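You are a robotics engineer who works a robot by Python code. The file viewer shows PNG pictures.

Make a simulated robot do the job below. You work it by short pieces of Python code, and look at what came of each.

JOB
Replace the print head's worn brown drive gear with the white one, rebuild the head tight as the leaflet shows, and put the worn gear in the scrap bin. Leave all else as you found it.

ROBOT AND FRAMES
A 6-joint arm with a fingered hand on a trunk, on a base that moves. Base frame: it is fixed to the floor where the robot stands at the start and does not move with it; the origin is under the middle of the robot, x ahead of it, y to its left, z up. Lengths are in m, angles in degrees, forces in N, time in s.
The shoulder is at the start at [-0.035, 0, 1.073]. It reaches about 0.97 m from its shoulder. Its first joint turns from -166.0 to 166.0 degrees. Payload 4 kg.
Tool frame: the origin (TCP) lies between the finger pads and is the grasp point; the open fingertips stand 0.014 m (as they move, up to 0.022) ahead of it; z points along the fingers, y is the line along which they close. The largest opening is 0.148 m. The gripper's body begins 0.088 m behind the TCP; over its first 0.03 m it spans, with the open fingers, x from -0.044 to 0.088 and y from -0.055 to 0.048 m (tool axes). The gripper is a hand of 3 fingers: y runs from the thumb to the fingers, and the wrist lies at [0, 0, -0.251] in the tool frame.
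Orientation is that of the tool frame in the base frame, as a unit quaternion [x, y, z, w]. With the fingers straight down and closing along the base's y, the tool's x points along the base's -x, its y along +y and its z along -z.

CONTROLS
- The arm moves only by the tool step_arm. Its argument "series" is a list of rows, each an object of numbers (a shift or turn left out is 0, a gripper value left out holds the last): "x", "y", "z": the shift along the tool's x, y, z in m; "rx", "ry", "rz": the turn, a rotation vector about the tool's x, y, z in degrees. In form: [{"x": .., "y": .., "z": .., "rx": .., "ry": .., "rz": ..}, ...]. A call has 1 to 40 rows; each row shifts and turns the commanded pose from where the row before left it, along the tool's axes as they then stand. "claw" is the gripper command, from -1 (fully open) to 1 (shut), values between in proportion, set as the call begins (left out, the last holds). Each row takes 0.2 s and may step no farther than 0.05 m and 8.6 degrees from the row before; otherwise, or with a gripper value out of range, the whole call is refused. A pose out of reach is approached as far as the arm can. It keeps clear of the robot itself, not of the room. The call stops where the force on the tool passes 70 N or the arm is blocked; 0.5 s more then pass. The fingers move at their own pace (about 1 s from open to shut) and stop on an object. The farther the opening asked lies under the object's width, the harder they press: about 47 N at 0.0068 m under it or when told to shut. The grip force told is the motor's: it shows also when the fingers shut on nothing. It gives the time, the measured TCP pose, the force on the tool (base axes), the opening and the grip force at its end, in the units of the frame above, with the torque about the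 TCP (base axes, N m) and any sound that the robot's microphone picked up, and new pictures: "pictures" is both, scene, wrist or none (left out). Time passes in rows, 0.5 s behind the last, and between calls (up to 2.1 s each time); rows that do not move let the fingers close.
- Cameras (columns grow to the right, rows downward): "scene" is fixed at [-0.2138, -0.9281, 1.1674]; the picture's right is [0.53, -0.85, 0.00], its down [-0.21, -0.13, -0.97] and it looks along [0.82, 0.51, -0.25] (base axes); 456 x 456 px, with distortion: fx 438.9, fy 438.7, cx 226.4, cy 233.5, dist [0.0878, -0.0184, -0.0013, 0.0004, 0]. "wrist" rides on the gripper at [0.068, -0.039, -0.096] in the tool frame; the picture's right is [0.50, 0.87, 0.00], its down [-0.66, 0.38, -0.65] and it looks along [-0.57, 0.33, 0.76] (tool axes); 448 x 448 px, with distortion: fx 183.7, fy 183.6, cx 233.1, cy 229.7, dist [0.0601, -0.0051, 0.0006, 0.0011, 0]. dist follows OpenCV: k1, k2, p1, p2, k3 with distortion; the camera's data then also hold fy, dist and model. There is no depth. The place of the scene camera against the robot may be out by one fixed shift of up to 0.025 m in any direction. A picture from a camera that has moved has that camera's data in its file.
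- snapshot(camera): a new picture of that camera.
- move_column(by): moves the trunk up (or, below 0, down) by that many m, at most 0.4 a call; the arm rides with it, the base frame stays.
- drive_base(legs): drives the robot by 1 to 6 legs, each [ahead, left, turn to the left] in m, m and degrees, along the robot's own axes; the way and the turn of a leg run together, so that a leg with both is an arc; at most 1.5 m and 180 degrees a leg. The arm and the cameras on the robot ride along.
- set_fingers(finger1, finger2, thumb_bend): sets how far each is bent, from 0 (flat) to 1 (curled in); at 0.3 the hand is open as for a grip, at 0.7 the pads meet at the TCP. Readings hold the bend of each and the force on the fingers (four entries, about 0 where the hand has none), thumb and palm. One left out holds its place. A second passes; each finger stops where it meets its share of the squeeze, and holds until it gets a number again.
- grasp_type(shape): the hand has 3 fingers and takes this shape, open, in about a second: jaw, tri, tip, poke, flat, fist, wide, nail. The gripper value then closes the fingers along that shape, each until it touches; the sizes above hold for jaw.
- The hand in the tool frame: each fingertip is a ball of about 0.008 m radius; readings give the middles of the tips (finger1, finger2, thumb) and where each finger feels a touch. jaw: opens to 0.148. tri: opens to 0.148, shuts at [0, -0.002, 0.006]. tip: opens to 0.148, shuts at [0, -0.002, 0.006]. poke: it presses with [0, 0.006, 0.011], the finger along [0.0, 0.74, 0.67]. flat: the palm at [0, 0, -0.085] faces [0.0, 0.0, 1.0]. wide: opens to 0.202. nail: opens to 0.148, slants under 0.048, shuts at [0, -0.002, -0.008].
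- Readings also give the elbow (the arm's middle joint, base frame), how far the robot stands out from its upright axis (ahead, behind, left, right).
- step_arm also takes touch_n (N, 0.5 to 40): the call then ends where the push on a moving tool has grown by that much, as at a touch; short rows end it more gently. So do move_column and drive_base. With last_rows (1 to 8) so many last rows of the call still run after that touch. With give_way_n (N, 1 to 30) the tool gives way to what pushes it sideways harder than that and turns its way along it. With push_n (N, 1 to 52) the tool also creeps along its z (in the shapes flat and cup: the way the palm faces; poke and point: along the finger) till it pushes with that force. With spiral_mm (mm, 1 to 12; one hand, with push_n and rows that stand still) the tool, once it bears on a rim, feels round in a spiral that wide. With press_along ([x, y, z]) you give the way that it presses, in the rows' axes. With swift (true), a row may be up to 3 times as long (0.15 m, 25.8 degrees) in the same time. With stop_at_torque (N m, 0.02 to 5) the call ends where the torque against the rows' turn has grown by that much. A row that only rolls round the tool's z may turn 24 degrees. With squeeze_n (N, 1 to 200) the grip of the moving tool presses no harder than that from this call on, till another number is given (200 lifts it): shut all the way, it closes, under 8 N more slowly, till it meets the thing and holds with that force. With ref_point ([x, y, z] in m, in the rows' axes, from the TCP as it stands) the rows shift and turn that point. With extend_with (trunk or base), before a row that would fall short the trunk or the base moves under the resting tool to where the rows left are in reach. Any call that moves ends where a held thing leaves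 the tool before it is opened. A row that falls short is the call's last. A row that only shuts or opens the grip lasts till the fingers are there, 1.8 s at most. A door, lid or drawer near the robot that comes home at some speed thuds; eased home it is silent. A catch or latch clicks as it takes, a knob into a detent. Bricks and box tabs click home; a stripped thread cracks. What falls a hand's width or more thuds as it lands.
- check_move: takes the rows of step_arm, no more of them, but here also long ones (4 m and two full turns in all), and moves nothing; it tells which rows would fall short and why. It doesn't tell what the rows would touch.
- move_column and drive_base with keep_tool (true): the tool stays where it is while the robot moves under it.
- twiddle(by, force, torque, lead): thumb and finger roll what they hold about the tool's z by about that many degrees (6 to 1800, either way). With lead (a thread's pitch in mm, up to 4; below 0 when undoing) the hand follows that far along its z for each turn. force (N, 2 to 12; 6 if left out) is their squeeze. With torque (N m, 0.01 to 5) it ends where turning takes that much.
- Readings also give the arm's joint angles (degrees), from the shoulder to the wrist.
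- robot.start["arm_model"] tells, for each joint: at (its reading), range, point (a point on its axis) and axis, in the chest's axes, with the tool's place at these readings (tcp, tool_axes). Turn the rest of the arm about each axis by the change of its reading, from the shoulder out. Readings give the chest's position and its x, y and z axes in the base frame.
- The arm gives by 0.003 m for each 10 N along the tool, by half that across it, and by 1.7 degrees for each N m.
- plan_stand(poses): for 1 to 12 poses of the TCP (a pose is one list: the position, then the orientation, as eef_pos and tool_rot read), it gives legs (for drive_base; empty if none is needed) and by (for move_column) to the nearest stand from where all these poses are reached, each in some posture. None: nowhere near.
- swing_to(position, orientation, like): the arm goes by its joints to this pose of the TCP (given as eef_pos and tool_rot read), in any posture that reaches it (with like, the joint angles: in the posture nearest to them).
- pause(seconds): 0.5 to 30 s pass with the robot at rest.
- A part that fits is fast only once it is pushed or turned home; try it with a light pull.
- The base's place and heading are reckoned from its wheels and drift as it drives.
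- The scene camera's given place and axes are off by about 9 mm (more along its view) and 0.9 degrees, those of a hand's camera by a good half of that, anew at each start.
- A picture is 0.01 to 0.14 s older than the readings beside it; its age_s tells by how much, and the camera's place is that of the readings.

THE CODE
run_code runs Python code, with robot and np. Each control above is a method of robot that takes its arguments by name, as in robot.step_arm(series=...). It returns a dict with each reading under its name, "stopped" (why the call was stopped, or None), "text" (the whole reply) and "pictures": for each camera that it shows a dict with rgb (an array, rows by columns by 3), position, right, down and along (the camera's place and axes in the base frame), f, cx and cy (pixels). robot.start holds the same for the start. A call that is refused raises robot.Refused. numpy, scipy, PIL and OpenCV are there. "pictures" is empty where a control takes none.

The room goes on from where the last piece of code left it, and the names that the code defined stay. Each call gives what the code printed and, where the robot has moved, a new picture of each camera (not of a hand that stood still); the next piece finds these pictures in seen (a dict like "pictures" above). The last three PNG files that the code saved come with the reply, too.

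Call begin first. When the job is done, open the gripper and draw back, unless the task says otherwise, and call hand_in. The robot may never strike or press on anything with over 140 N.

Request:
begin()

```text
The code runs in /workdir/runs/start0.
time: 0.0
eef_pos: [0.1707, -0.3778, 1.0706]
tool_rot: [0.0, 1.0, 0.0, 0.0]
ft_force: [0.5, 0.3, 0.0]
wrist_torque: [-0.06, 0.01, -0.01]
opening: 0.1481
grasp_force: 0.1
shape: jaw
bend: [0.3, 0.3, 0.3]
finger forces: [0.1, 0.0, 0.1, 0.0, 0.0, 0.0]
fingertips: [[0.0715, 0.0402, 0.0064], [-0.0714, 0.0409, 0.0055], [-0.0002, -0.0821, 0.0055]]
joint angles: [66.9, 5.7, 0.0, 105.5, 9.8, 65.3, -160.8]
elbow: [0.0548, -0.0685, 1.432]
trunk travel left (down, up): [-0.225, 0.092]
robot x, y, heading: [-0.0004, 0.0029, 0.2]
stands out: [0.26, 0.302, 0.369, 0.469]
chest position: [-0.065, -0.0002, 1.0775]
chest axes: [[0.9857, 0.0, -0.1685], [0.0, 1.0, 0.0], [0.1685, 0.0, 0.9857]]
at 0 s; pictures: scene, wrist
```

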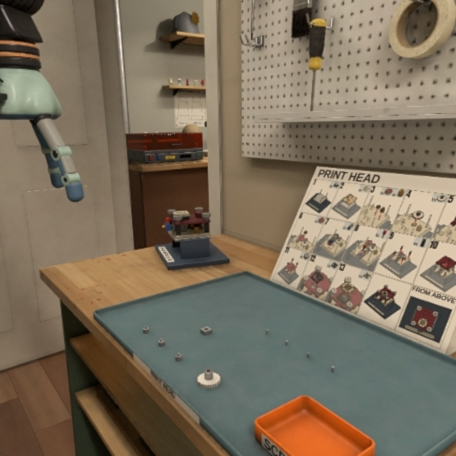

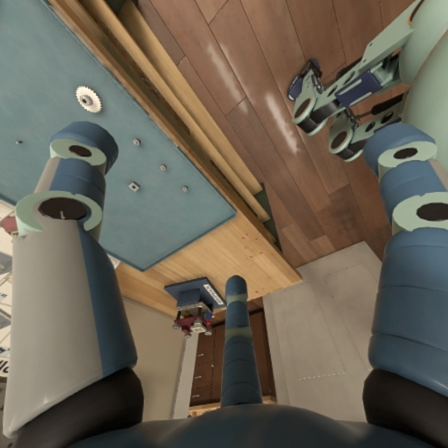

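```python
import numpy as np, cv2, json
from PIL import Image
print(robot.start.keys())
for k,v in robot.start.items():
    if k not in ('pictures','text'): print(k, v)
for c,p in robot.start['pictures'].items():
    print(c, {k:v for k,v in p.items() if k!='rgb'})
def up(rgb, box=None, s=3, name='a.png'):
    im=Image.fromarray(rgb)
    if box: im=im.crop(box)
    im=im.resize((int(im.width*s),int(im.height*s)),Image.BICUBIC)
    im.save(name)
sc=robot.start['pictures']['scene']['rgb']
up(sc,(260,155,456,365),5,'leaf.png')
up(sc,(140,190,250,290),9,'head.png')
up(sc,None,2.2,'sc.png')
```

```text
dict_keys(['stopped', 'text', 'time', 'eef_pos', 'tool_rot', 'ft_force', 'wrist_torque', 'opening', 'grasp_force', 'shape', 'bend', 'finger forces', 'fingertips', 'joint angles', 'elbow', 'trunk travel left (down, up)', 'robot x, y, heading', 'stands out', 'chest position', 'chest axes', 'pictures', 'arm_model'])
stopped None
time 0.0
eef_pos [0.1707, -0.3778, 1.0706]
tool_rot [0.0, 1.0, 0.0, 0.0]
ft_force [0.5, 0.3, 0.0]
wrist_torque [-0.06, 0.01, -0.01]
opening 0.1481
grasp_force 0.1
shape jaw
bend [0.3, 0.3, 0.3]
finger forces [0.1, 0.0, 0.1, 0.0, 0.0, 0.0]
fingertips [[0.0715, 0.0402, 0.0064], [-0.0714, 0.0409, 0.0055], [-0.0002, -0.0821, 0.0055]]
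joint angles [66.9, 5.7, 0.0, 105.5, 9.8, 65.3, -160.8]
elbow [0.0548, -0.0685, 1.432]
trunk travel left (down, up) [-0.225, 0.092]
robot x, y, heading [-0.0004, 0.0029, 0.2]
stands out [0.26, 0.302, 0.369, 0.469]
chest position [-0.065, -0.0002, 1.0775]
chest axes [[0.9857, 0.0, -0.1685], [0.0, 1.0, 0.0], [0.1685, 0.0, 0.9857]]
arm_model {'at': [66.92, 5.68, 0.0, 105.48, 9.84, 65.32, -160.77], 'range': [[-164.0, 164.0], [-84.0, 118.0], [0.0, 0.0], [2.0, 147.0], [-164.0, 164.0], [-115.0, 115.0], [-172.0, 172.0]], 'point': [[0.03, 0.0, -0.1675], [0.03, 0.0, 0.0], [0.0344, -0.0102, 0.1118], [0.0594, -0.0689, 0.3688], [0.1052, -0.1764, 0.3643], [0.1911, -0.378, 0.2795], [0.2029, -0.378, 0.2105]], 'axis': [[0.0, 0.0, -1.0], [0.9199, 0.392, 0.0], [0.0, 0.0, 0.0], [0.9199, 0.392, 0.0], [0.3656, -0.8579, -0.361], [0.9306, 0.3295, 0.1594], [0.1688, 0.0, -0.9857]], 'slides': [False, False, False, False, False, False, False], 'tcp': [0.2334, -0.378, 0.0324], 'tool_axes': [[-0.9857, -0.0001, -0.1688], [-0.0001, 1.0, 0.0], [0.1688, 0.0, -0.9857]]}
scene {'position': array([-0.2138, -0.9281,  1.1674]), 'right': array([ 0.5291, -0.8486,  0.    ]), 'down': array([-0.209 , -0.1303, -0.9692]), 'along': array([ 0.8224,  0.5128, -0.2463]), 'f': 438.9, 'cx': 226.4, 'cy': 233.5, 'fy': 438.7, 'dist': array([ 0.0878, -0.0184, -0.0013,  0.0004,  0.    ]), 'model': 'radial', 'age_s': 0.108}
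wrist {'position': array([ 0.1038, -0.4166,  1.1667]), 'right': array([-5.012e-01,  8.654e-01,  1.000e-04]), 'down': array([0.6548, 0.3792, 0.6539]), 'along': array([ 0.5658,  0.3278, -0.7566]), 'f': 183.7, 'cx': 233.1, 'cy': 229.7, 'fy': 183.6, 'dist': array([ 0.0601, -0.0051,  0.0006,  0.0011,  0.    ]), 'model': 'radial', 'age_s': 0.099}
at 0 s; pictures: leaf.png, head.png, sc.png
```

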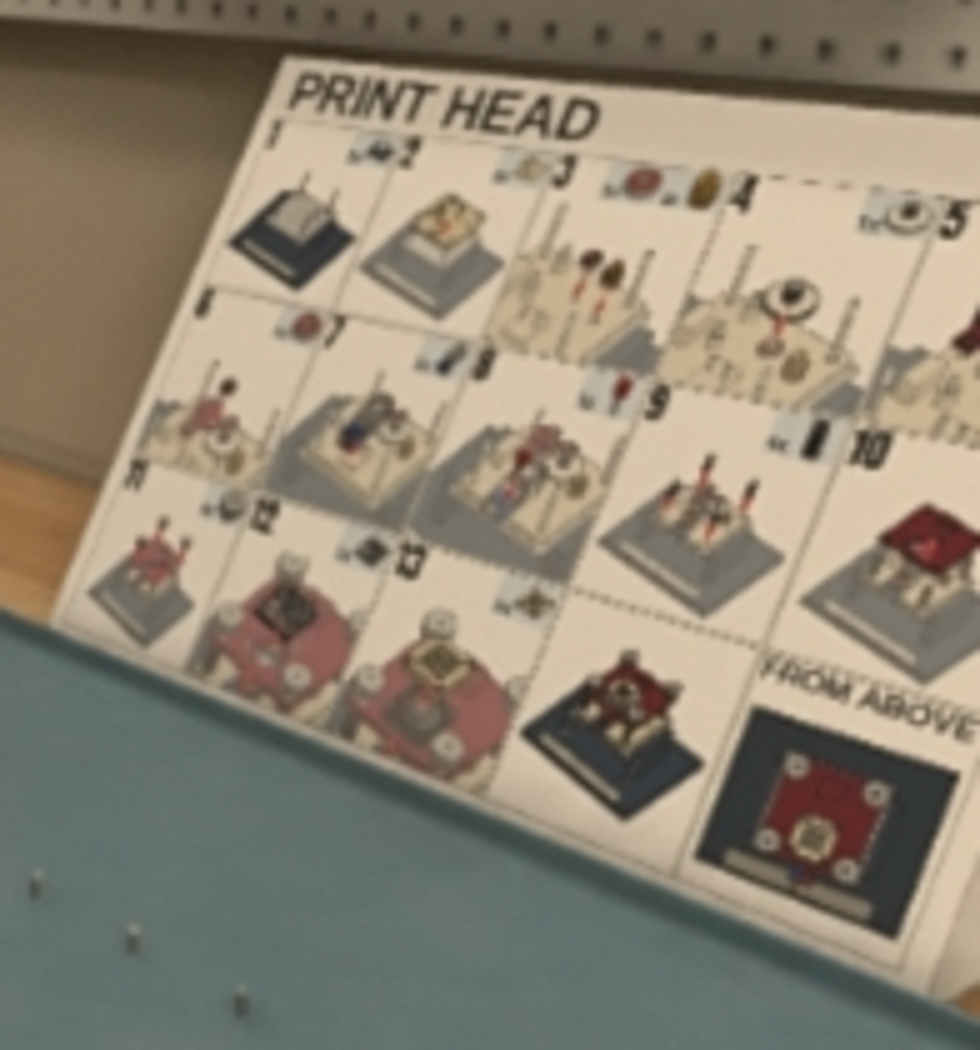

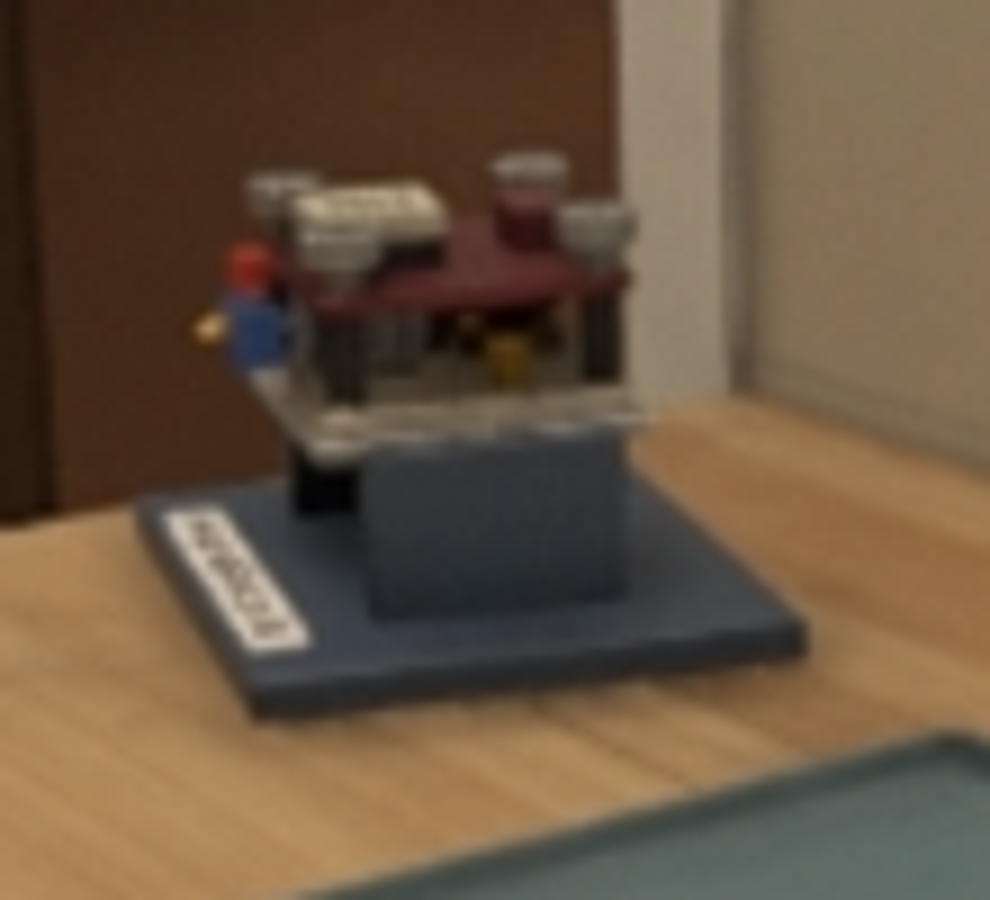

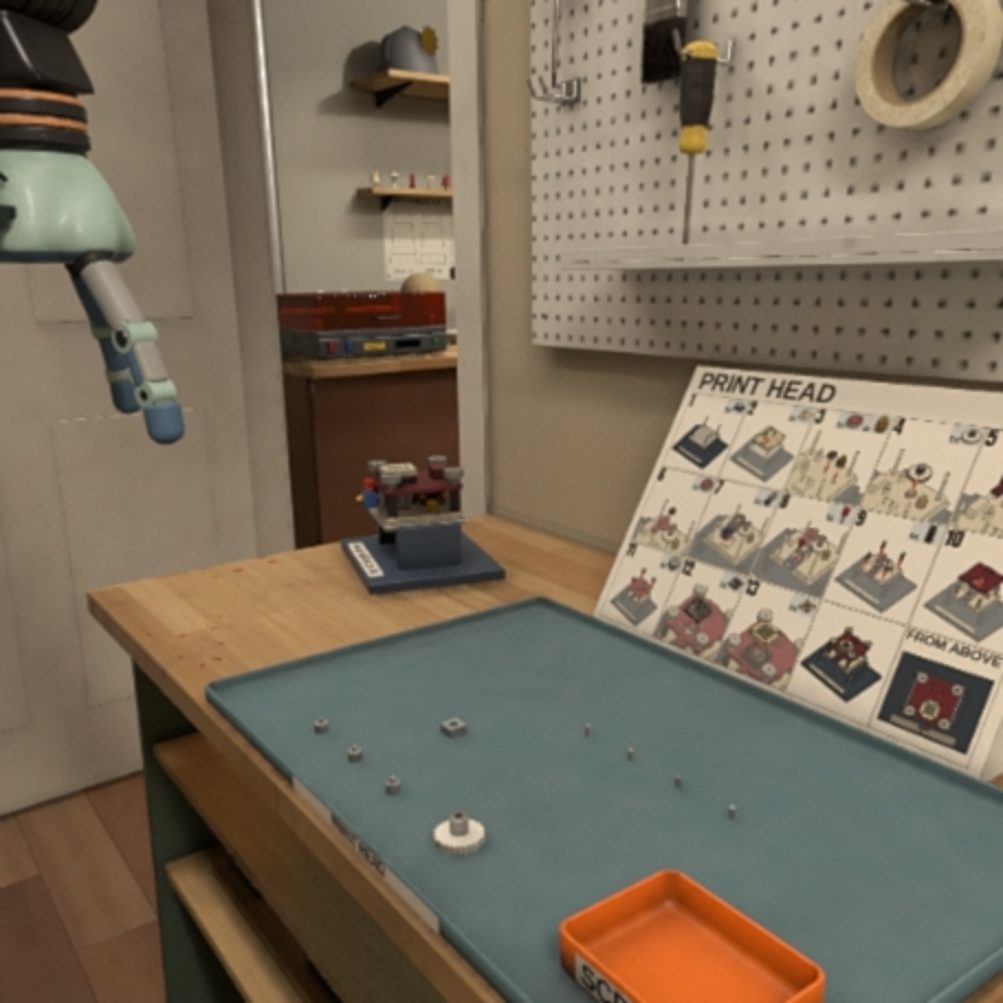

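```python
from scipy.spatial.transform import Rotation as Rot
def K_of(p): return np.array([[p['f'],0,p['cx']],[0,p.get('fy',p['f']),p['cy']],[0,0,1.]])
def Rc(p): return np.array([p['right'],p['down'],p['along']]).T
def ray(p,uv):
    n=cv2.undistortPoints(np.array([[uv]],float),K_of(p),np.array(p['dist'],float),criteria=None) if False else cv2.undistortPointsIter(np.array([[uv]],float),K_of(p),np.array(p['dist'],float),None,None,(3,50,1e-9))
    d=Rc(p)@np.array([n[0,0,0],n[0,0,1],1]); return np.array(p['position']),d/np.linalg.norm(d)
def proj(p,X):
    X=np.atleast_2d(np.array(X,float)); Y=(X-p['position'])@Rc(p)
    uv,_=cv2.projectPoints(Y,np.zeros(3),np.zeros(3),K_of(p),np.array(p['dist'],float)); return uv.reshape(-1,2)
def onz(p,uv,z):
    o,d=ray(p,uv); return o+d*(z-o[2])/d[2]
def tri(obs):
    A=np.zeros((3,3));b=np.zeros(3);rs=[]
    for p,uv in obs:
        o,d=ray(p,uv); M=np.eye(3)-np.outer(d,d); A+=M;b+=M@o;rs.append((o,M))
    X=np.linalg.solve(A,b); return X,[round(float(np.linalg.norm(M@(X-o))),4) for o,M in rs]
np.set_printoptions(precision=4,suppress=True,linewidth=160)
S0=robot.start['pictures']['scene'];W0=robot.start['pictures']['wrist']
for n,a,b in [('gear',(208.5,378),(89,99)),('sq',(206,330),(134,187)),('p1',(145.5,329),(185,189)),('p2',(161,342),(163,168)),('p3',(178,356),(138,143)),('matcorner',(94,313),(237,213)),('matc2',(246,272),(143,271)),('tablecorner',(40,270),(302,279)),('standc',(168,267),(207,277)),('standc2',(229,260),(164,287))]:
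    print(n,tri([(S0,a),(W0,b)]))
up(W0['rgb'],None,2.2,'w.png')
```

```text
gear (array([ 0.261 , -0.5967,  0.7976]), [0.0046, 0.0046])
sq (array([ 0.3856, -0.5074,  0.7979]), [0.0038, 0.0038])
p1 (array([ 0.3328, -0.4103,  0.7981]), [0.003, 0.003])
p2 (array([ 0.3108, -0.4653,  0.7973]), [0.0031, 0.0031])
p3 (array([ 0.2887, -0.5185,  0.7967]), [0.0041, 0.0041])
matcorner (array([ 0.3304, -0.2777,  0.7994]), [0.0036, 0.0036])
matc2 (array([ 0.6818, -0.4226,  0.8026]), [0.0063, 0.0063])
tablecorner (array([0.4635, 0.068 , 0.7887]), [0.0008, 0.0008])
standc (array([ 0.614 , -0.2293,  0.8009]), [0.007, 0.007])
standc2 (array([ 0.7403, -0.3371,  0.8032]), [0.0066, 0.0066])
at 0 s; pictures: w.png
```

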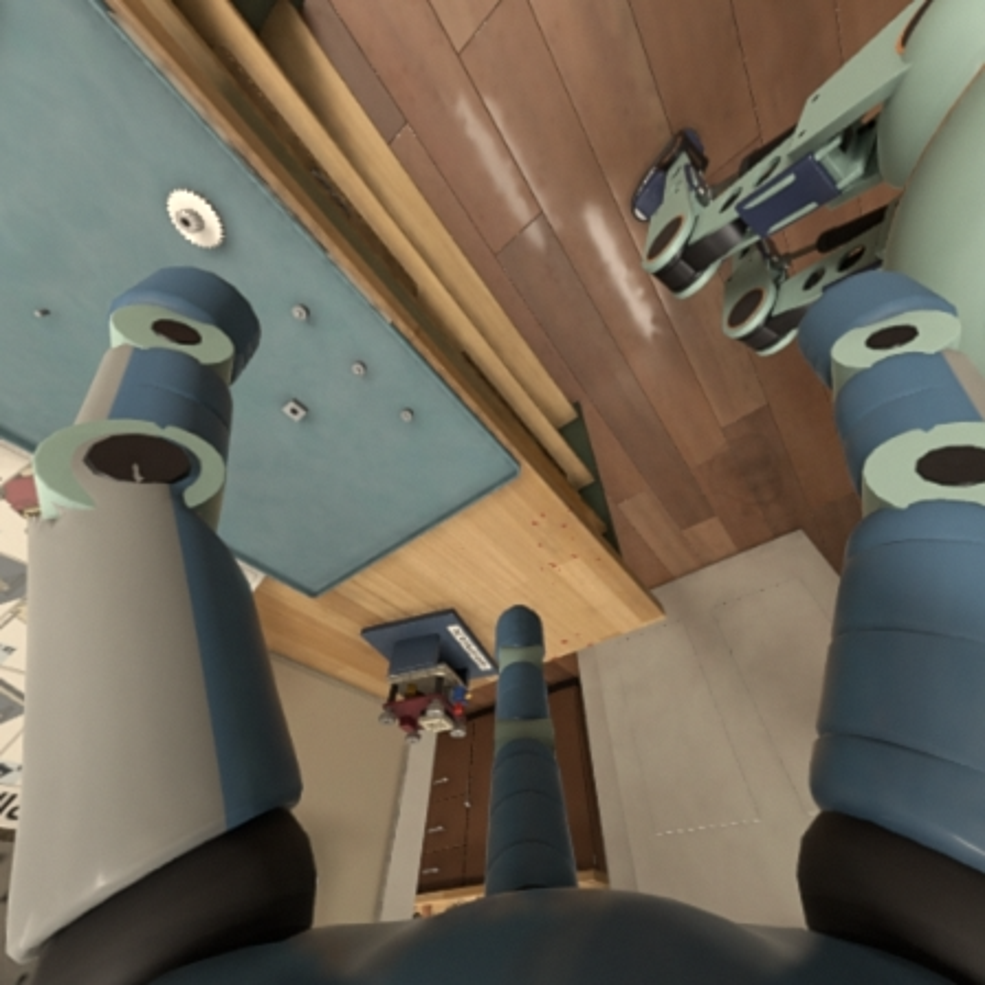

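```python
ST={'r':robot.start}
def cur():
    r=ST['r']; return np.array(r['eef_pos'],float),Rot.from_quat(r['tool_rot'])
def rep(r,full=False):
    print('t',r['time'],'pos',r['eef_pos'],'F',r['ft_force'],'T',r['wrist_torque'],'open',r['opening'],'gf',r['grasp_force'],'stop',r['stopped'])
    if full: print(r['text'])
def call(fn,quiet=False,**kw):
    r=getattr(robot,fn)(**kw)
    if 'eef_pos' in r: ST['r']=r
    if not quiet: rep(r)
    for l in r['text'].split('\n'):
        if 'sound' in l.lower() or 'heard' in l.lower() : print('  !!',l)
    return r
def rows_to(p0,R0,p1,R1,ds=0.04,da=7.5,n=None):
    p0=np.array(p0,float);p1=np.array(p1,float)
    rv=(R0.inv()*R1).as_rotvec(); ang=np.degrees(np.linalg.norm(rv))
    if n is None: n=max(1,int(np.ceil(np.linalg.norm(p1-p0)/ds)),int(np.ceil(ang/da)))
    rows=[];R=R0
    for i in range(n):
        d=R.inv().apply((p1-p0)/n); w=np.degrees(rv/n)
        rows.append(dict(x=float(d[0]),y=float(d[1]),z=float(d[2]),rx=float(w[0]),ry=float(w[1]),rz=float(w[2])))
        R=R*Rot.from_rotvec(rv/n)
    return rows
def goto(p,R=None,ds=0.04,da=7.5,quiet=False,**kw):
    p0,R0=cur()
    if R is None: R=R0
    rows=rows_to(p0,R0,p,R,ds,da)
    while rows:
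        r=call('step_arm',quiet=quiet,series=rows[:40],**kw); rows=rows[40:]
        if r['stopped']: break
    return r
def chk(p,R=None):
    p0,R0=cur()
    if R is None: R=R0
    r=robot.check_move(series=rows_to(p0,R0,p,R)[:40]); print(r['text']); return r
def Rdown(yaw): return Rot.from_euler('z',yaw,degrees=True)*Rot.from_quat([0,1,0,0])
TH=np.radians(-22); U=np.array([np.cos(TH),np.sin(TH),0]);V=np.array([-np.sin(TH),np.cos(TH),0]);Z=np.array([0,0,1.])
def uvz(u,v,z): return u*U+v*V+z*Z
def touv(X): return np.array([X@U,X@V,X[2]])
for n,a in [('leafBL',(270,279)),('leafBR',(445,354)),('bin1',(255,420)),('bin2',(305,396)),('bin3',(375,443)),('pin1',(267,334)),('pin4',(332,371)),('wallfoot',(225,235)),('wallfoot2',(275,251)),('st1',(168,269)),('st2',(229,263)),('st3',(155,250))]:
    X=onz(S0,a,0.795); print(n,X,touv(X))
q=list(Rdown(-22).as_quat())
print(robot.plan_stand(poses=[[0.70,-0.24,0.87]+q,[0.70,-0.24,1.0]+q,[0.26,-0.6,0.81]+q,[0.45,-0.75,0.81]+q,[0.25,-0.8,0.85]+q])['text'])
chk([0.45,-0.45,1.03])
```

```text
leafBL [ 0.7027 -0.4822  0.795 ] [ 0.8322 -0.1838  0.795 ]
leafBR [ 0.5388 -0.8799  0.795 ] [ 0.8291 -0.614   0.795 ]
bin1 [ 0.2247 -0.6978  0.795 ] [ 0.4698 -0.5628  0.795 ]
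bin2 [ 0.3065 -0.7327  0.795 ] [ 0.5587 -0.5646  0.795 ]
bin3 [ 0.2662 -0.8363  0.795 ] [ 0.5601 -0.6757  0.795 ]
pin1 [ 0.4423 -0.6054  0.795 ] [ 0.6369 -0.3956  0.795 ]
pin4 [ 0.3881 -0.7436  0.795 ] [ 0.6384 -0.5441  0.795 ]
wallfoot [ 1.0096 -0.1597  0.795 ] [0.9959 0.2301 0.795 ]
wallfoot2 [ 0.9266 -0.3873  0.795 ] [ 1.0043 -0.012   0.795 ]
st1 [ 0.6297 -0.2226  0.795 ] [0.6672 0.0295 0.795 ]
st2 [ 0.7564 -0.3315  0.795 ] [ 0.8255 -0.024   0.795 ]
st3 [ 0.746  -0.0776  0.795 ] [0.7208 0.2075 0.795 ]
legs: [[0.075, -0.225, 0.0]]
by: 0.0
every row is in reach
fingertips at the last pose, as now bent (base frame): [[0.379, -0.409, 1.024], [0.521, -0.409, 1.024], [0.45, -0.532, 1.024]]
at 0 s; pictures: scene, wrist
```

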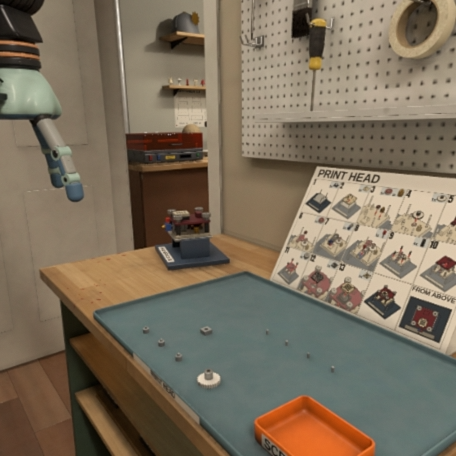

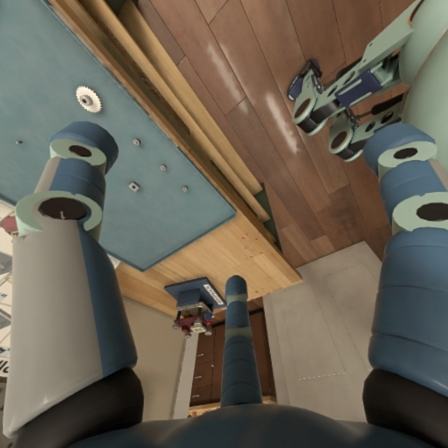

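```python
def P(u,v,z,yaw=-22): return [float(x) for x in uvz(u,v,z)]+[float(x) for x in Rdown(yaw).as_quat()]
for name,ps in [('head',[P(0.80,0.10,0.86),P(0.80,0.10,0.98)]),
                ('all',[P(0.80,0.10,0.86),P(0.80,0.10,0.98),P(0.64,-0.55,0.81),P(0.51,-0.62,0.85),P(0.46,-0.25,0.81)]),
                ('all2',[P(0.78,0.08,0.86),P(0.78,0.08,0.95),P(0.64,-0.55,0.81),P(0.51,-0.62,0.85),P(0.46,-0.25,0.81)])]:
    r=robot.plan_stand(poses=ps); print(name,r['text'])
    if r.get('legs'): print(touv(np.array([r['legs'][0][0],r['legs'][0][1],0])))
```

```text
head legs: [[0.75, 0.3, 0.0]]
by: 0.0
[0.583  0.5591 0.    ]
all legs: None
by: None
all2 legs: None
by: None
at 0 s; pictures: scene, wrist
```

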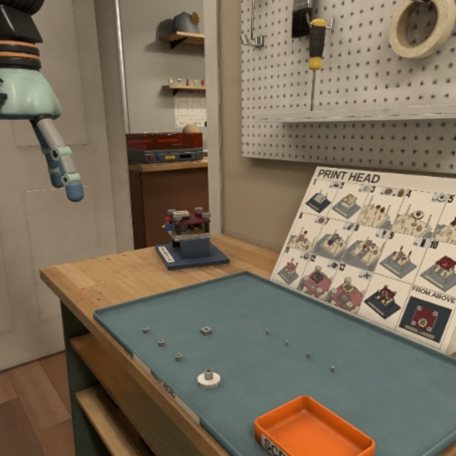

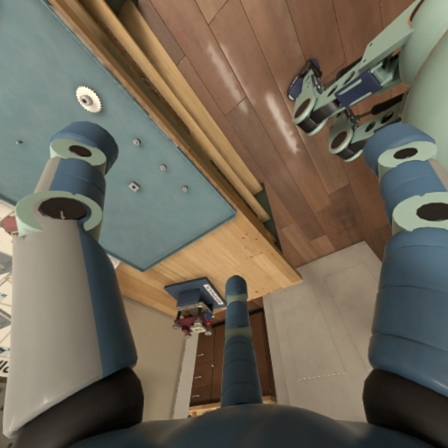

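```python
print(tri([(S0,(177,213)),(W0,(197,327))]))
r=goto([0.45,-0.25,1.07],pictures='both')
print(r['text'])
W1=r['pictures']['wrist']; up(W1['rgb'],None,2.2,'w.png')
```

```text
(array([ 0.6845, -0.2114,  0.9298]), [0.004, 0.004])
t 2.1 pos [0.4518, -0.2493, 1.07] F [-0.1, 0.5, 0.3] T [-0.01, -0.03, -0.01] open 0.1481 gf 0.1 stop None
time: 2.1
eef_pos: [0.4518, -0.2493, 1.07]
tool_rot: [0.0, 1.0, 0.0, -0.001]
ft_force: [-0.1, 0.5, 0.3]
wrist_torque: [-0.01, -0.03, -0.01]
opening: 0.1481
grasp_force: 0.1
shape: jaw
bend: [0.3, 0.3, 0.3]
finger forces: [0.0, 0.0, 0.0, 0.0, 0.1, 0.0]
fingertips: [[0.0715, 0.0402, 0.0064], [-0.0714, 0.0409, 0.0055], [-0.0002, -0.0821, 0.0055]]
joint angles: [29.6, 18.9, 0.0, 79.9, 4.8, 72.9, -120.7]
elbow: [0.1577, -0.0746, 1.3871]
joints allow a turn about the tool's z of: [290.0, -50.0]
trunk travel left (down, up): [-0.225, 0.092]
robot x, y, heading: [-0.0004, 0.0029, 0.2]
stands out: [0.534, 0.302, 0.369, 0.341]
chest position: [-0.065, -0.0002, 1.0775]
chest axes: [[0.9857, 0.0, -0.1684], [0.0, 1.0, 0.0], [0.1684, 0.0, 0.9857]]
at 2 s; pictures: scene, wrist, w.png
```

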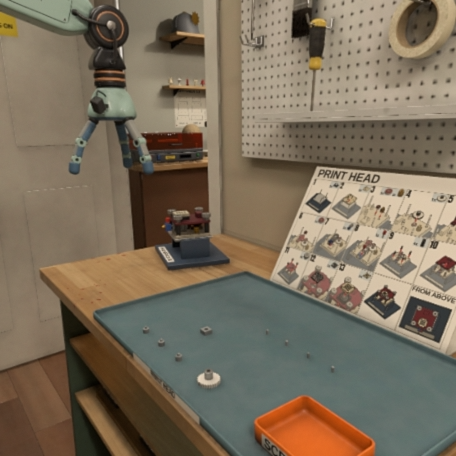

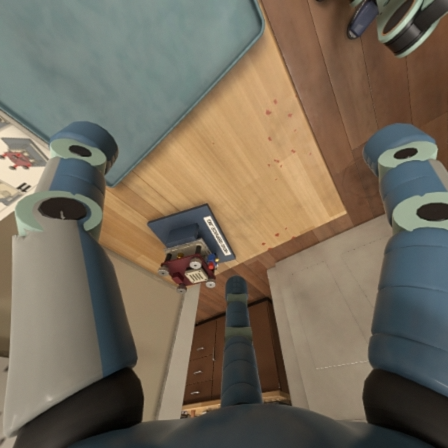

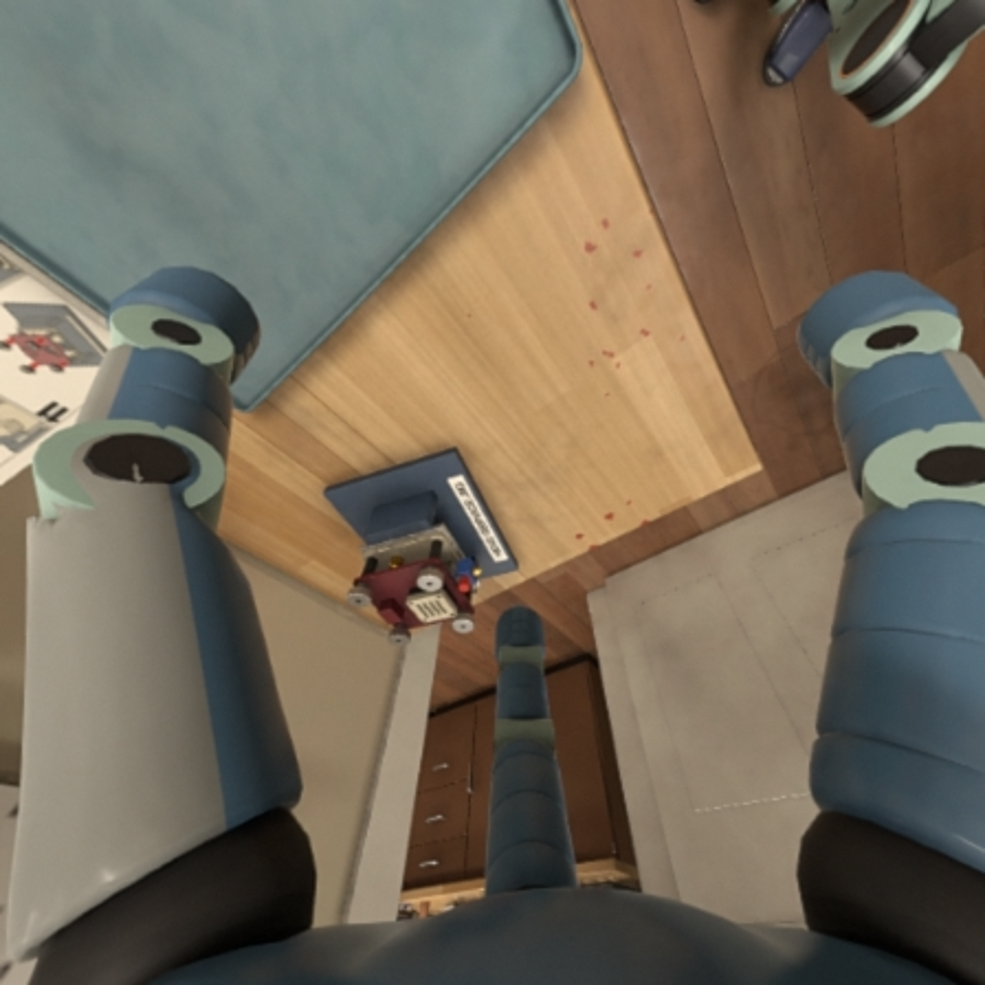

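```python
for n,a,b in [('fan',(434/2.2,720/2.2),(431/2.2,606/2.2)),('c1',(453/2.2,610/2.2),(456/2.2,448/2.2)),('c2',(361/2.2,631/2.2),(325/2.2,490/2.2)),('tab',(664/2.2,617/2.2),(762/2.2,468/2.2)),('mat',(520/2.2,468/2.2),(581/2.2,55/2.2)),('mat2',(314/2.2,596/2.2),(246/2.2,411/2.2))]:
    X,e=tri([(W0,a),(W1,b)]); print(n,X,touv(X),e)
log=[]
for by in [0.09,-0.09,-0.08,-0.05]:
    r=call('move_column',by=by); print(r['chest position'],r['chest axes'],r['trunk travel left (down, up)'],r['stands out'],r['joint angles'])
r=call('move_column',by=0.13); print(r['chest position'],r['chest axes'],r['trunk travel left (down, up)'],r['stands out'])
```

```text
fan [ 0.7659 -0.1772  0.8919] [0.7765 0.1226 0.8919] [0.0021, 0.0021]
c1 [ 0.6272 -0.2221  0.7854] [0.6647 0.029  0.7854] [0.0015, 0.0015]
c2 [ 0.7616 -0.3311  0.7825] [ 0.8301 -0.0217  0.7825] [0.0006, 0.0006]
tab [0.4814 0.0939 0.7776] [0.4111 0.2674 0.7776] [0.0037, 0.0037]
mat [ 0.3313 -0.2733  0.7913] [ 0.4095 -0.1293  0.7913] [0.0018, 0.0018]
mat2 [ 0.6905 -0.4211  0.7895] [ 0.7979 -0.1318  0.7895] [0.0005, 0.0005]
t 3.7 pos [0.4489, -0.2489, 1.1592] F [0.2, -0.1, 0.7] T [0.01, 0.0, -0.02] open 0.1481 gf 0.1 stop None
[-0.0376, -0.0001, 1.1694] [[0.9975, 0.0, -0.0704], [0.0, 1.0, 0.0001], [0.0704, -0.0001, 0.9975]] [-0.315, 0.002] [0.532, 0.26, 0.369, 0.341] [29.6, 20.1, 0.0, 87.0, 2.1, 69.7, -120.3]
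t 5.4 pos [0.4503, -0.2499, 1.0699] F [-0.4, 0.4, 0.0] T [0.0, 0.0, 0.06] open 0.1481 gf 0.1 stop None
[-0.0638, -0.0003, 1.0789] [[0.9857, 0.0, -0.1687], [0.0, 1.0, 0.0], [0.1687, 0.0, 0.9857]] [-0.225, 0.092] [0.533, 0.302, 0.369, 0.341] [29.8, 18.7, 0.0, 80.2, 5.0, 72.9, -120.9]
t 7.0 pos [0.4502, -0.2506, 0.9897] F [-0.4, 0.2, -0.8] T [0.02, 0.03, 0.01] open 0.1481 gf 0.0 stop None
[-0.0667, -0.0003, 1.0019] [[0.9803, 0.0, -0.1977], [0.0, 1.0, 0.0], [0.1977, 0.0, 0.9803]] [-0.145, 0.172] [0.533, 0.316, 0.369, 0.341] [30.2, 17.7, 0.0, 80.0, 6.0, 72.6, -121.5]
t 8.2 pos [0.451, -0.2505, 0.9414] F [0.4, 0.5, -0.3] T [0.01, 0.01, 0.0] open 0.1481 gf 0.1 stop None
[-0.0613, 0.0006, 0.9534] [[0.9762, 0.0, -0.217], [0.0, 1.0, 0.0001], [0.217, -0.0001, 0.9762]] [-0.095, 0.222] [0.533, 0.317, 0.369, 0.341] [30.9, 15.8, 0.0, 81.4, 6.7, 72.2, -122.4]
t 10.3 pos [0.4492, -0.2493, 1.0691] F [0.0, -0.3, -0.1] T [-0.01, 0.01, -0.02] open 0.1481 gf 0.1 stop None
[-0.0647, -0.0001, 1.0782] [[0.9858, 0.0, -0.1681], [0.0, 1.0, 0.0], [0.1681, 0.0, 0.9858]] [-0.225, 0.092] [0.533, 0.303, 0.369, 0.341]
at 10 s; pictures: scene, wrist
```

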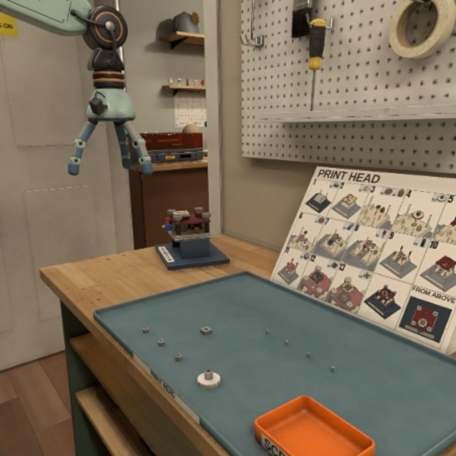

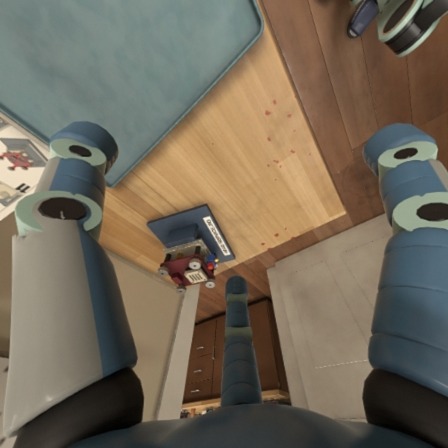

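```python
r=call('drive_base',legs=[[0,0,-22.4],[0.07,-0.28,0]])
print(r['text'])
```

```text
t 14.8 pos [0.2894, -0.6822, 1.0705] F [0.6, 0.2, 0.5] T [-0.01, -0.01, 0.0] open 0.1481 gf 0.1 stop None
time: 14.8
eef_pos: [0.2894, -0.6822, 1.0705]
tool_rot: [0.19, 0.982, -0.001, 0.0]
ft_force: [0.6, 0.2, 0.5]
wrist_torque: [-0.01, -0.01, 0.0]
opening: 0.1481
grasp_force: 0.1
shape: jaw
bend: [0.3, 0.3, 0.3]
finger forces: [0.0, 0.0, 0.0, 0.0, 0.0, 0.1]
fingertips: [[0.0715, 0.0402, 0.0064], [-0.0714, 0.0409, 0.0055], [-0.0002, -0.0821, 0.0055]]
joint angles: [29.8, 18.6, 0.0, 80.4, 5.0, 72.6, -120.9]
elbow: [0.0819, -0.4144, 1.3868]
trunk travel left (down, up): [-0.225, 0.092]
robot x, y, heading: [-0.0333, -0.2809, -21.9]
stands out: [0.533, 0.302, 0.369, 0.341]
chest position: [-0.0964, -0.2591, 1.0767]
chest axes: [[0.9148, -0.367, -0.1685], [0.3723, 0.9281, 0.0002], [0.1563, -0.063, 0.9857]]
at 15 s; pictures: scene, wrist
```

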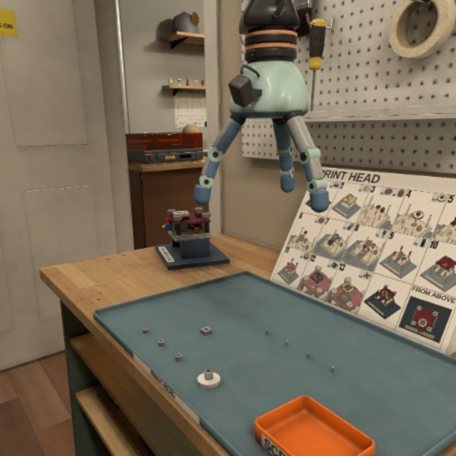

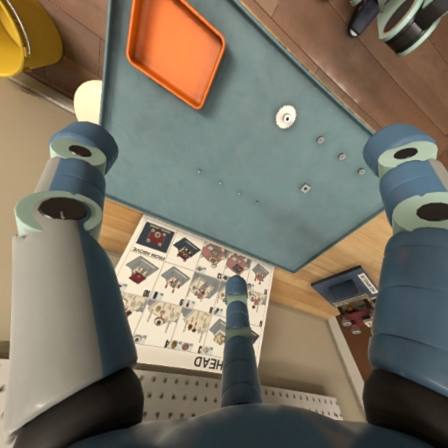

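```python
TH=np.radians(-22.4); U=np.array([np.cos(TH),np.sin(TH),0]);V=np.array([-np.sin(TH),np.cos(TH),0])
W2=seen['wrist']; up(W2['rgb'],None,2.2,'w.png')
for n,a,b in [('BL',(270,279),(274,264)),('TL',(317,166),(258,373)),('BR',(445,354),(143,213)),('gear',(208.5,378),(286,117))]:
    X,e=tri([(S0,a),(W2,b)]); print(n,X,touv(X),e)
```

```text
BL [ 0.6124 -0.5207  0.8303] [ 0.7646 -0.2481  0.8303] [0.0049, 0.0049]
TL [ 0.7091 -0.5746  1.0648] [ 0.8746 -0.261   1.0648] [0.0122, 0.0122]
BR [ 0.5059 -0.876   0.8047] [ 0.8015 -0.6171  0.8047] [0.0083, 0.0083]
gear [ 0.2625 -0.5973  0.8009] [ 0.4703 -0.4522  0.8009] [0.0023, 0.0023]
at 15 s; pictures: w.png
```

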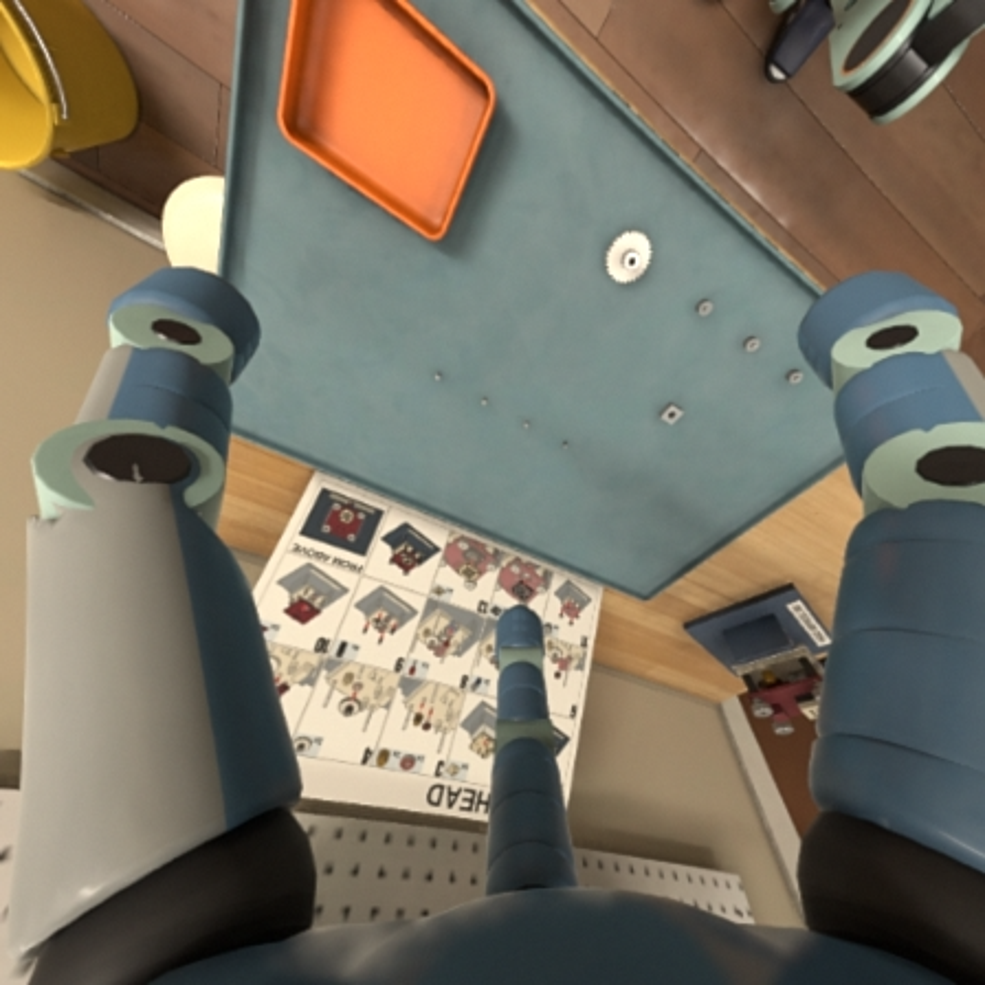

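```python
for n,b in [('BL',(274,266)),('BR',(143,213))]:
    print(n,touv(onz(W2,b,0.79)))
p0,R0=cur()
CAM=R0.inv().apply(W2['position']-p0); CAMR=R0.inv().as_matrix()@Rc(W2); print(CAM,CAMR)
def Rview(head,pitch):
    # camera heading 'head' (deg, base), tool z tilted by pitch toward the heading
    h=np.radians(head); ax=np.array([-np.sin(h),np.cos(h),0])
    return Rot.from_rotvec(-np.radians(pitch)*ax)*Rdown(head-30)
def camgoto(C,R,**kw): return goto(np.array(C)-R.apply(CAM),R,**kw)
nrm=-0.88*U+0.47*Z
R=Rview(-22.4,40)
C=uvz(0.87,-0.42,0.93)+0.26*nrm
print(touv(C),touv(C-R.apply(CAM)))
chk(C-R.apply(CAM),R)
r=camgoto(C,R,pictures='wrist'); L1=r['pictures']['wrist']
up(L1['rgb'][::-1,::-1].copy(),None,2.2,'w.png')
```

```text
BL [ 0.8047 -0.2012  0.79  ]
BR [ 0.8053 -0.6142  0.79  ]
[ 0.0686 -0.0389 -0.0953] [[ 0.5024 -0.6546 -0.5649]
 [ 0.8646  0.3789  0.3298]
 [-0.0018 -0.6542  0.7564]]
[ 0.6412 -0.42    1.0522] [ 0.7629 -0.4206  1.0298]
every row is in reach
fingertips at the last pose, as now bent (base frame): [[0.546, -0.603, 0.999], [0.606, -0.704, 1.077], [0.492, -0.734, 0.998]]
t 16.6 pos [0.5457, -0.6781, 1.0298] F [-0.1, 0.2, -1.0] T [0.01, 0.01, -0.01] open 0.1481 gf 0.1 stop None
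at 17 s; pictures: scene, wrist, w.png
```

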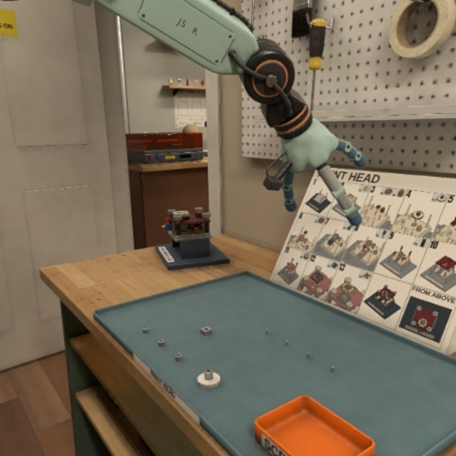

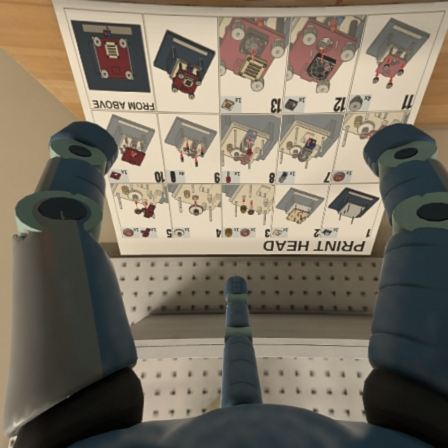

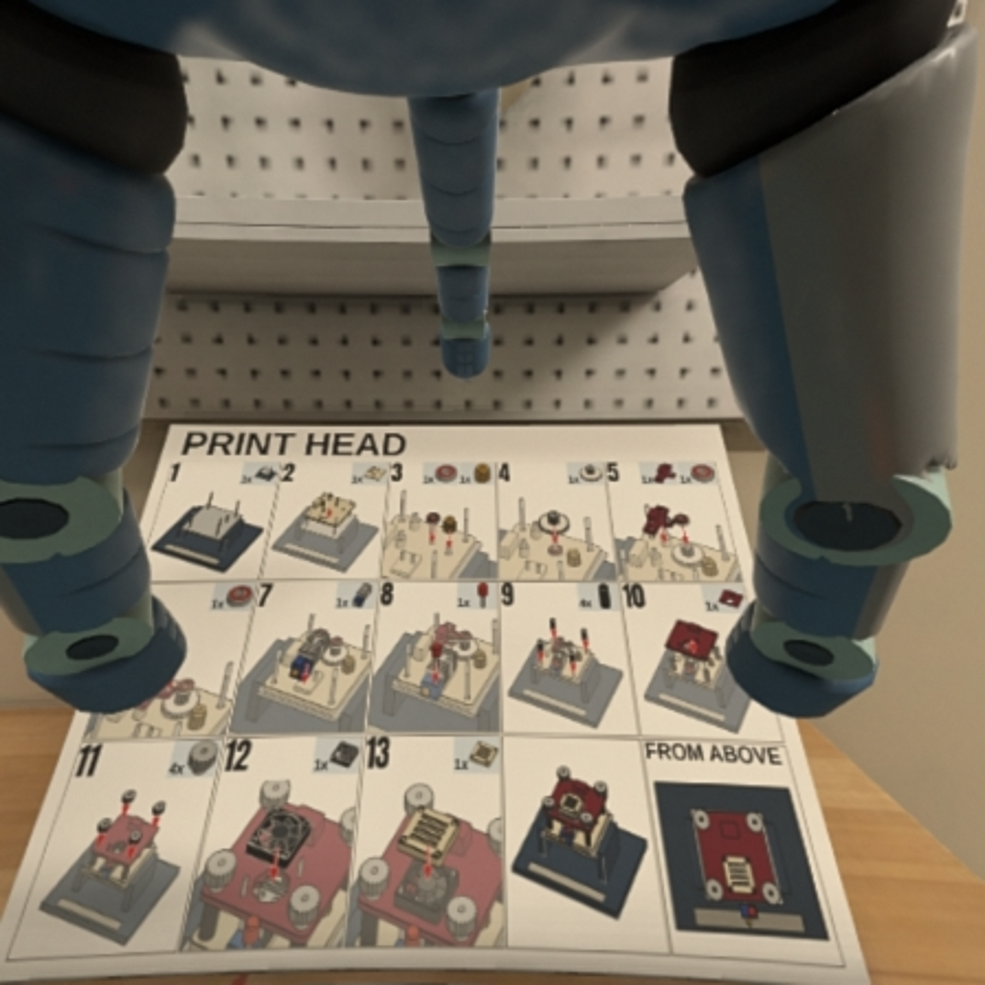

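```python
def fl(x,y,s=2.2): return (447.5-x/s,447.5-y/s)
pts={}
for n,a,b in [('TL',(258,373),fl(170,425)),('BR',(143,213),fl(868,984)),('D',(428/2.2+2,797/2.2),fl(395,445)),('c12',(521/2.2,591/2.2),fl(281,833)),('c4',(349/2.2,706/2.2),fl(553,520)),('above',(345/2.2,517/2.2),fl(739,873))]:
    X,e=tri([(W2,a),(L1,b)]); pts[n]=X; print(n,touv(X),e)
X,e=tri([(S0,(256,121)),(L1,fl(176,238))]);print(touv(X),e)
for uv in [fl(300,240),fl(300,200),fl(300,292)]:
    o,d=ray(L1,uv)
    for u in (0.8,0.85,0.9,1.0): print(u,touv(o+d*(u-o@U)/(d@U)),end=' ')
    print()
```

```text
TL [ 0.9187 -0.2185  1.0431] [0.0014, 0.0014]
BR [ 0.8185 -0.6157  0.7727] [0.0021, 0.0021]
D [ 0.9843 -0.3544  1.0253] [0.0, 0.0]
c12 [ 0.8495 -0.3123  0.8136] [0.0026, 0.0026]
c4 [ 0.9363 -0.4805  0.9724] [0.0004, 0.0004]
above [ 0.8357 -0.5634  0.8101] [0.0034, 0.0034]
[ 0.7079 -0.3307  1.1283] [0.0565, 0.0565]
0.8 [ 0.8   -0.359  1.112] 0.85 [ 0.85   -0.3398  1.1307] 0.9 [ 0.9    -0.3207  1.1495] 1.0 [ 1.     -0.2824  1.1869] 
0.8 [ 0.8    -0.3602  1.1244] 0.85 [ 0.85   -0.3414  1.147 ] 0.9 [ 0.9    -0.3226  1.1696] 1.0 [ 1.     -0.2851  1.2149] 
0.8 [ 0.8    -0.3574  1.0951] 0.85 [ 0.85   -0.3378  1.1085] 0.9 [ 0.9    -0.3181  1.1219] 1.0 [ 1.     -0.2788  1.1488]
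at 17 s; pictures: none, as the robot has not moved
```

```python
LO=uvz(0.806,-0.2,0.79); LS=(0.125*U+0.25*Z); LS/=np.linalg.norm(LS); LN=-LS[2]*U+(LS@U)*Z
def rect(p,O,ex,ey,w,h,res):
    xs=np.arange(0,w,res);ys=np.arange(0,h,res)
    G=O+xs[None,:,None]*ex+ys[:,None,None]*ey
    uv=proj(p,G.reshape(-1,3)).reshape(len(ys),len(xs),2).astype(np.float32)
    return cv2.remap(p['rgb'],uv[...,0],uv[...,1],cv2.INTER_CUBIC)
tips=np.array([[0.0715,0.0402,0.0064],[-0.0714,0.0409,0.0055],[0,-0.082,0.0055]])
R=Rview(-22.4,55)
LP={}
for nm,s,v in [('a',0.165,-0.40),('b',0.165,-0.52),('c',0.09,-0.52),('d',0.09,-0.33)]:
    C=LO+LS*s+V*(v+0.2)+LN*0.155
    p=C-R.apply(CAM); T=p+R.apply(tips)
    print(nm,touv(C),[(touv(t).round(3),round((t-LO)@LN,3)) for t in T])
```

```text
a [ 0.7412 -0.4     1.0069] [(array([ 0.846, -0.33 ,  0.979]), np.float64(0.049)), (array([ 0.916, -0.401,  1.081]), np.float64(0.032)), (array([ 0.845, -0.472,  0.98 ]), np.float64(0.05))]
b [ 0.7412 -0.52    1.0069] [(array([ 0.846, -0.45 ,  0.979]), np.float64(0.049)), (array([ 0.916, -0.521,  1.081]), np.float64(0.032)), (array([ 0.845, -0.592,  0.98 ]), np.float64(0.05))]
c [ 0.7076 -0.52    0.9398] [(array([ 0.812, -0.45 ,  0.912]), np.float64(0.049)), (array([ 0.883, -0.521,  1.014]), np.float64(0.032)), (array([ 0.812, -0.592,  0.913]), np.float64(0.05))]
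d [ 0.7076 -0.33    0.9398] [(array([ 0.812, -0.26 ,  0.912]), np.float64(0.049)), (array([ 0.883, -0.331,  1.014]), np.float64(0.032)), (array([ 0.812, -0.402,  0.913]), np.float64(0.05))]
at 17 s; pictures: none, as the robot has not moved
```

```python
def sharp(im,a=1.0,s=2.0):
    f=im.astype(np.float32); return np.clip(f+a*(f-cv2.GaussianBlur(f,(0,0),s)),0,255).astype(np.uint8)
for nm,s,v in [('a',0.165,-0.40),('b',0.165,-0.52),('c',0.085,-0.52),('d',0.085,-0.35)]:
    C=LO+LS*s+V*(v+0.2)+LN*0.158
    r=camgoto(C,R,touch_n=4)
    if r['stopped']: break
    LP[nm]=robot.snapshot(camera='wrist')['pictures']['wrist']
def leafview(p,v0,s1,w,h,name,res=0.00022):
    im=rect(p,LO+V*(v0+0.2)+LS*s1,-V,-LS,w,h,res); Image.fromarray(sharp(im,0.8,4)).save(name)
leafview(LP['a'],-0.28,0.27,0.26,0.13,'a.png')
leafview(LP['b'],-0.40,0.27,0.24,0.13,'b.png')
leafview(LP['d'],-0.22,0.19,0.26,0.14,'d.png')
```

```text
t 21.0 pos [0.6431, -0.7013, 1.0172] F [-0.3, 0.5, -0.5] T [-0.05, -0.02, -0.01] open 0.1481 gf 0.1 stop None
t 26.2 pos [0.5972, -0.8077, 1.0192] F [-0.3, 0.2, 0.8] T [-0.03, -0.01, 0.01] open 0.1481 gf 0.0 stop None
t 29.8 pos [0.5672, -0.7967, 0.9464] F [-0.6, 0.8, -0.1] T [0.0, 0.0, 0.01] open 0.1481 gf 0.1 stop None
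t 34.6 pos [0.6077, -0.6922, 0.9472] F [-0.3, -0.5, -0.1] T [-0.02, 0.0, 0.0] open 0.1481 gf 0.0 stop None
at 35 s; pictures: scene, wrist, a.png, b.png, d.png
```

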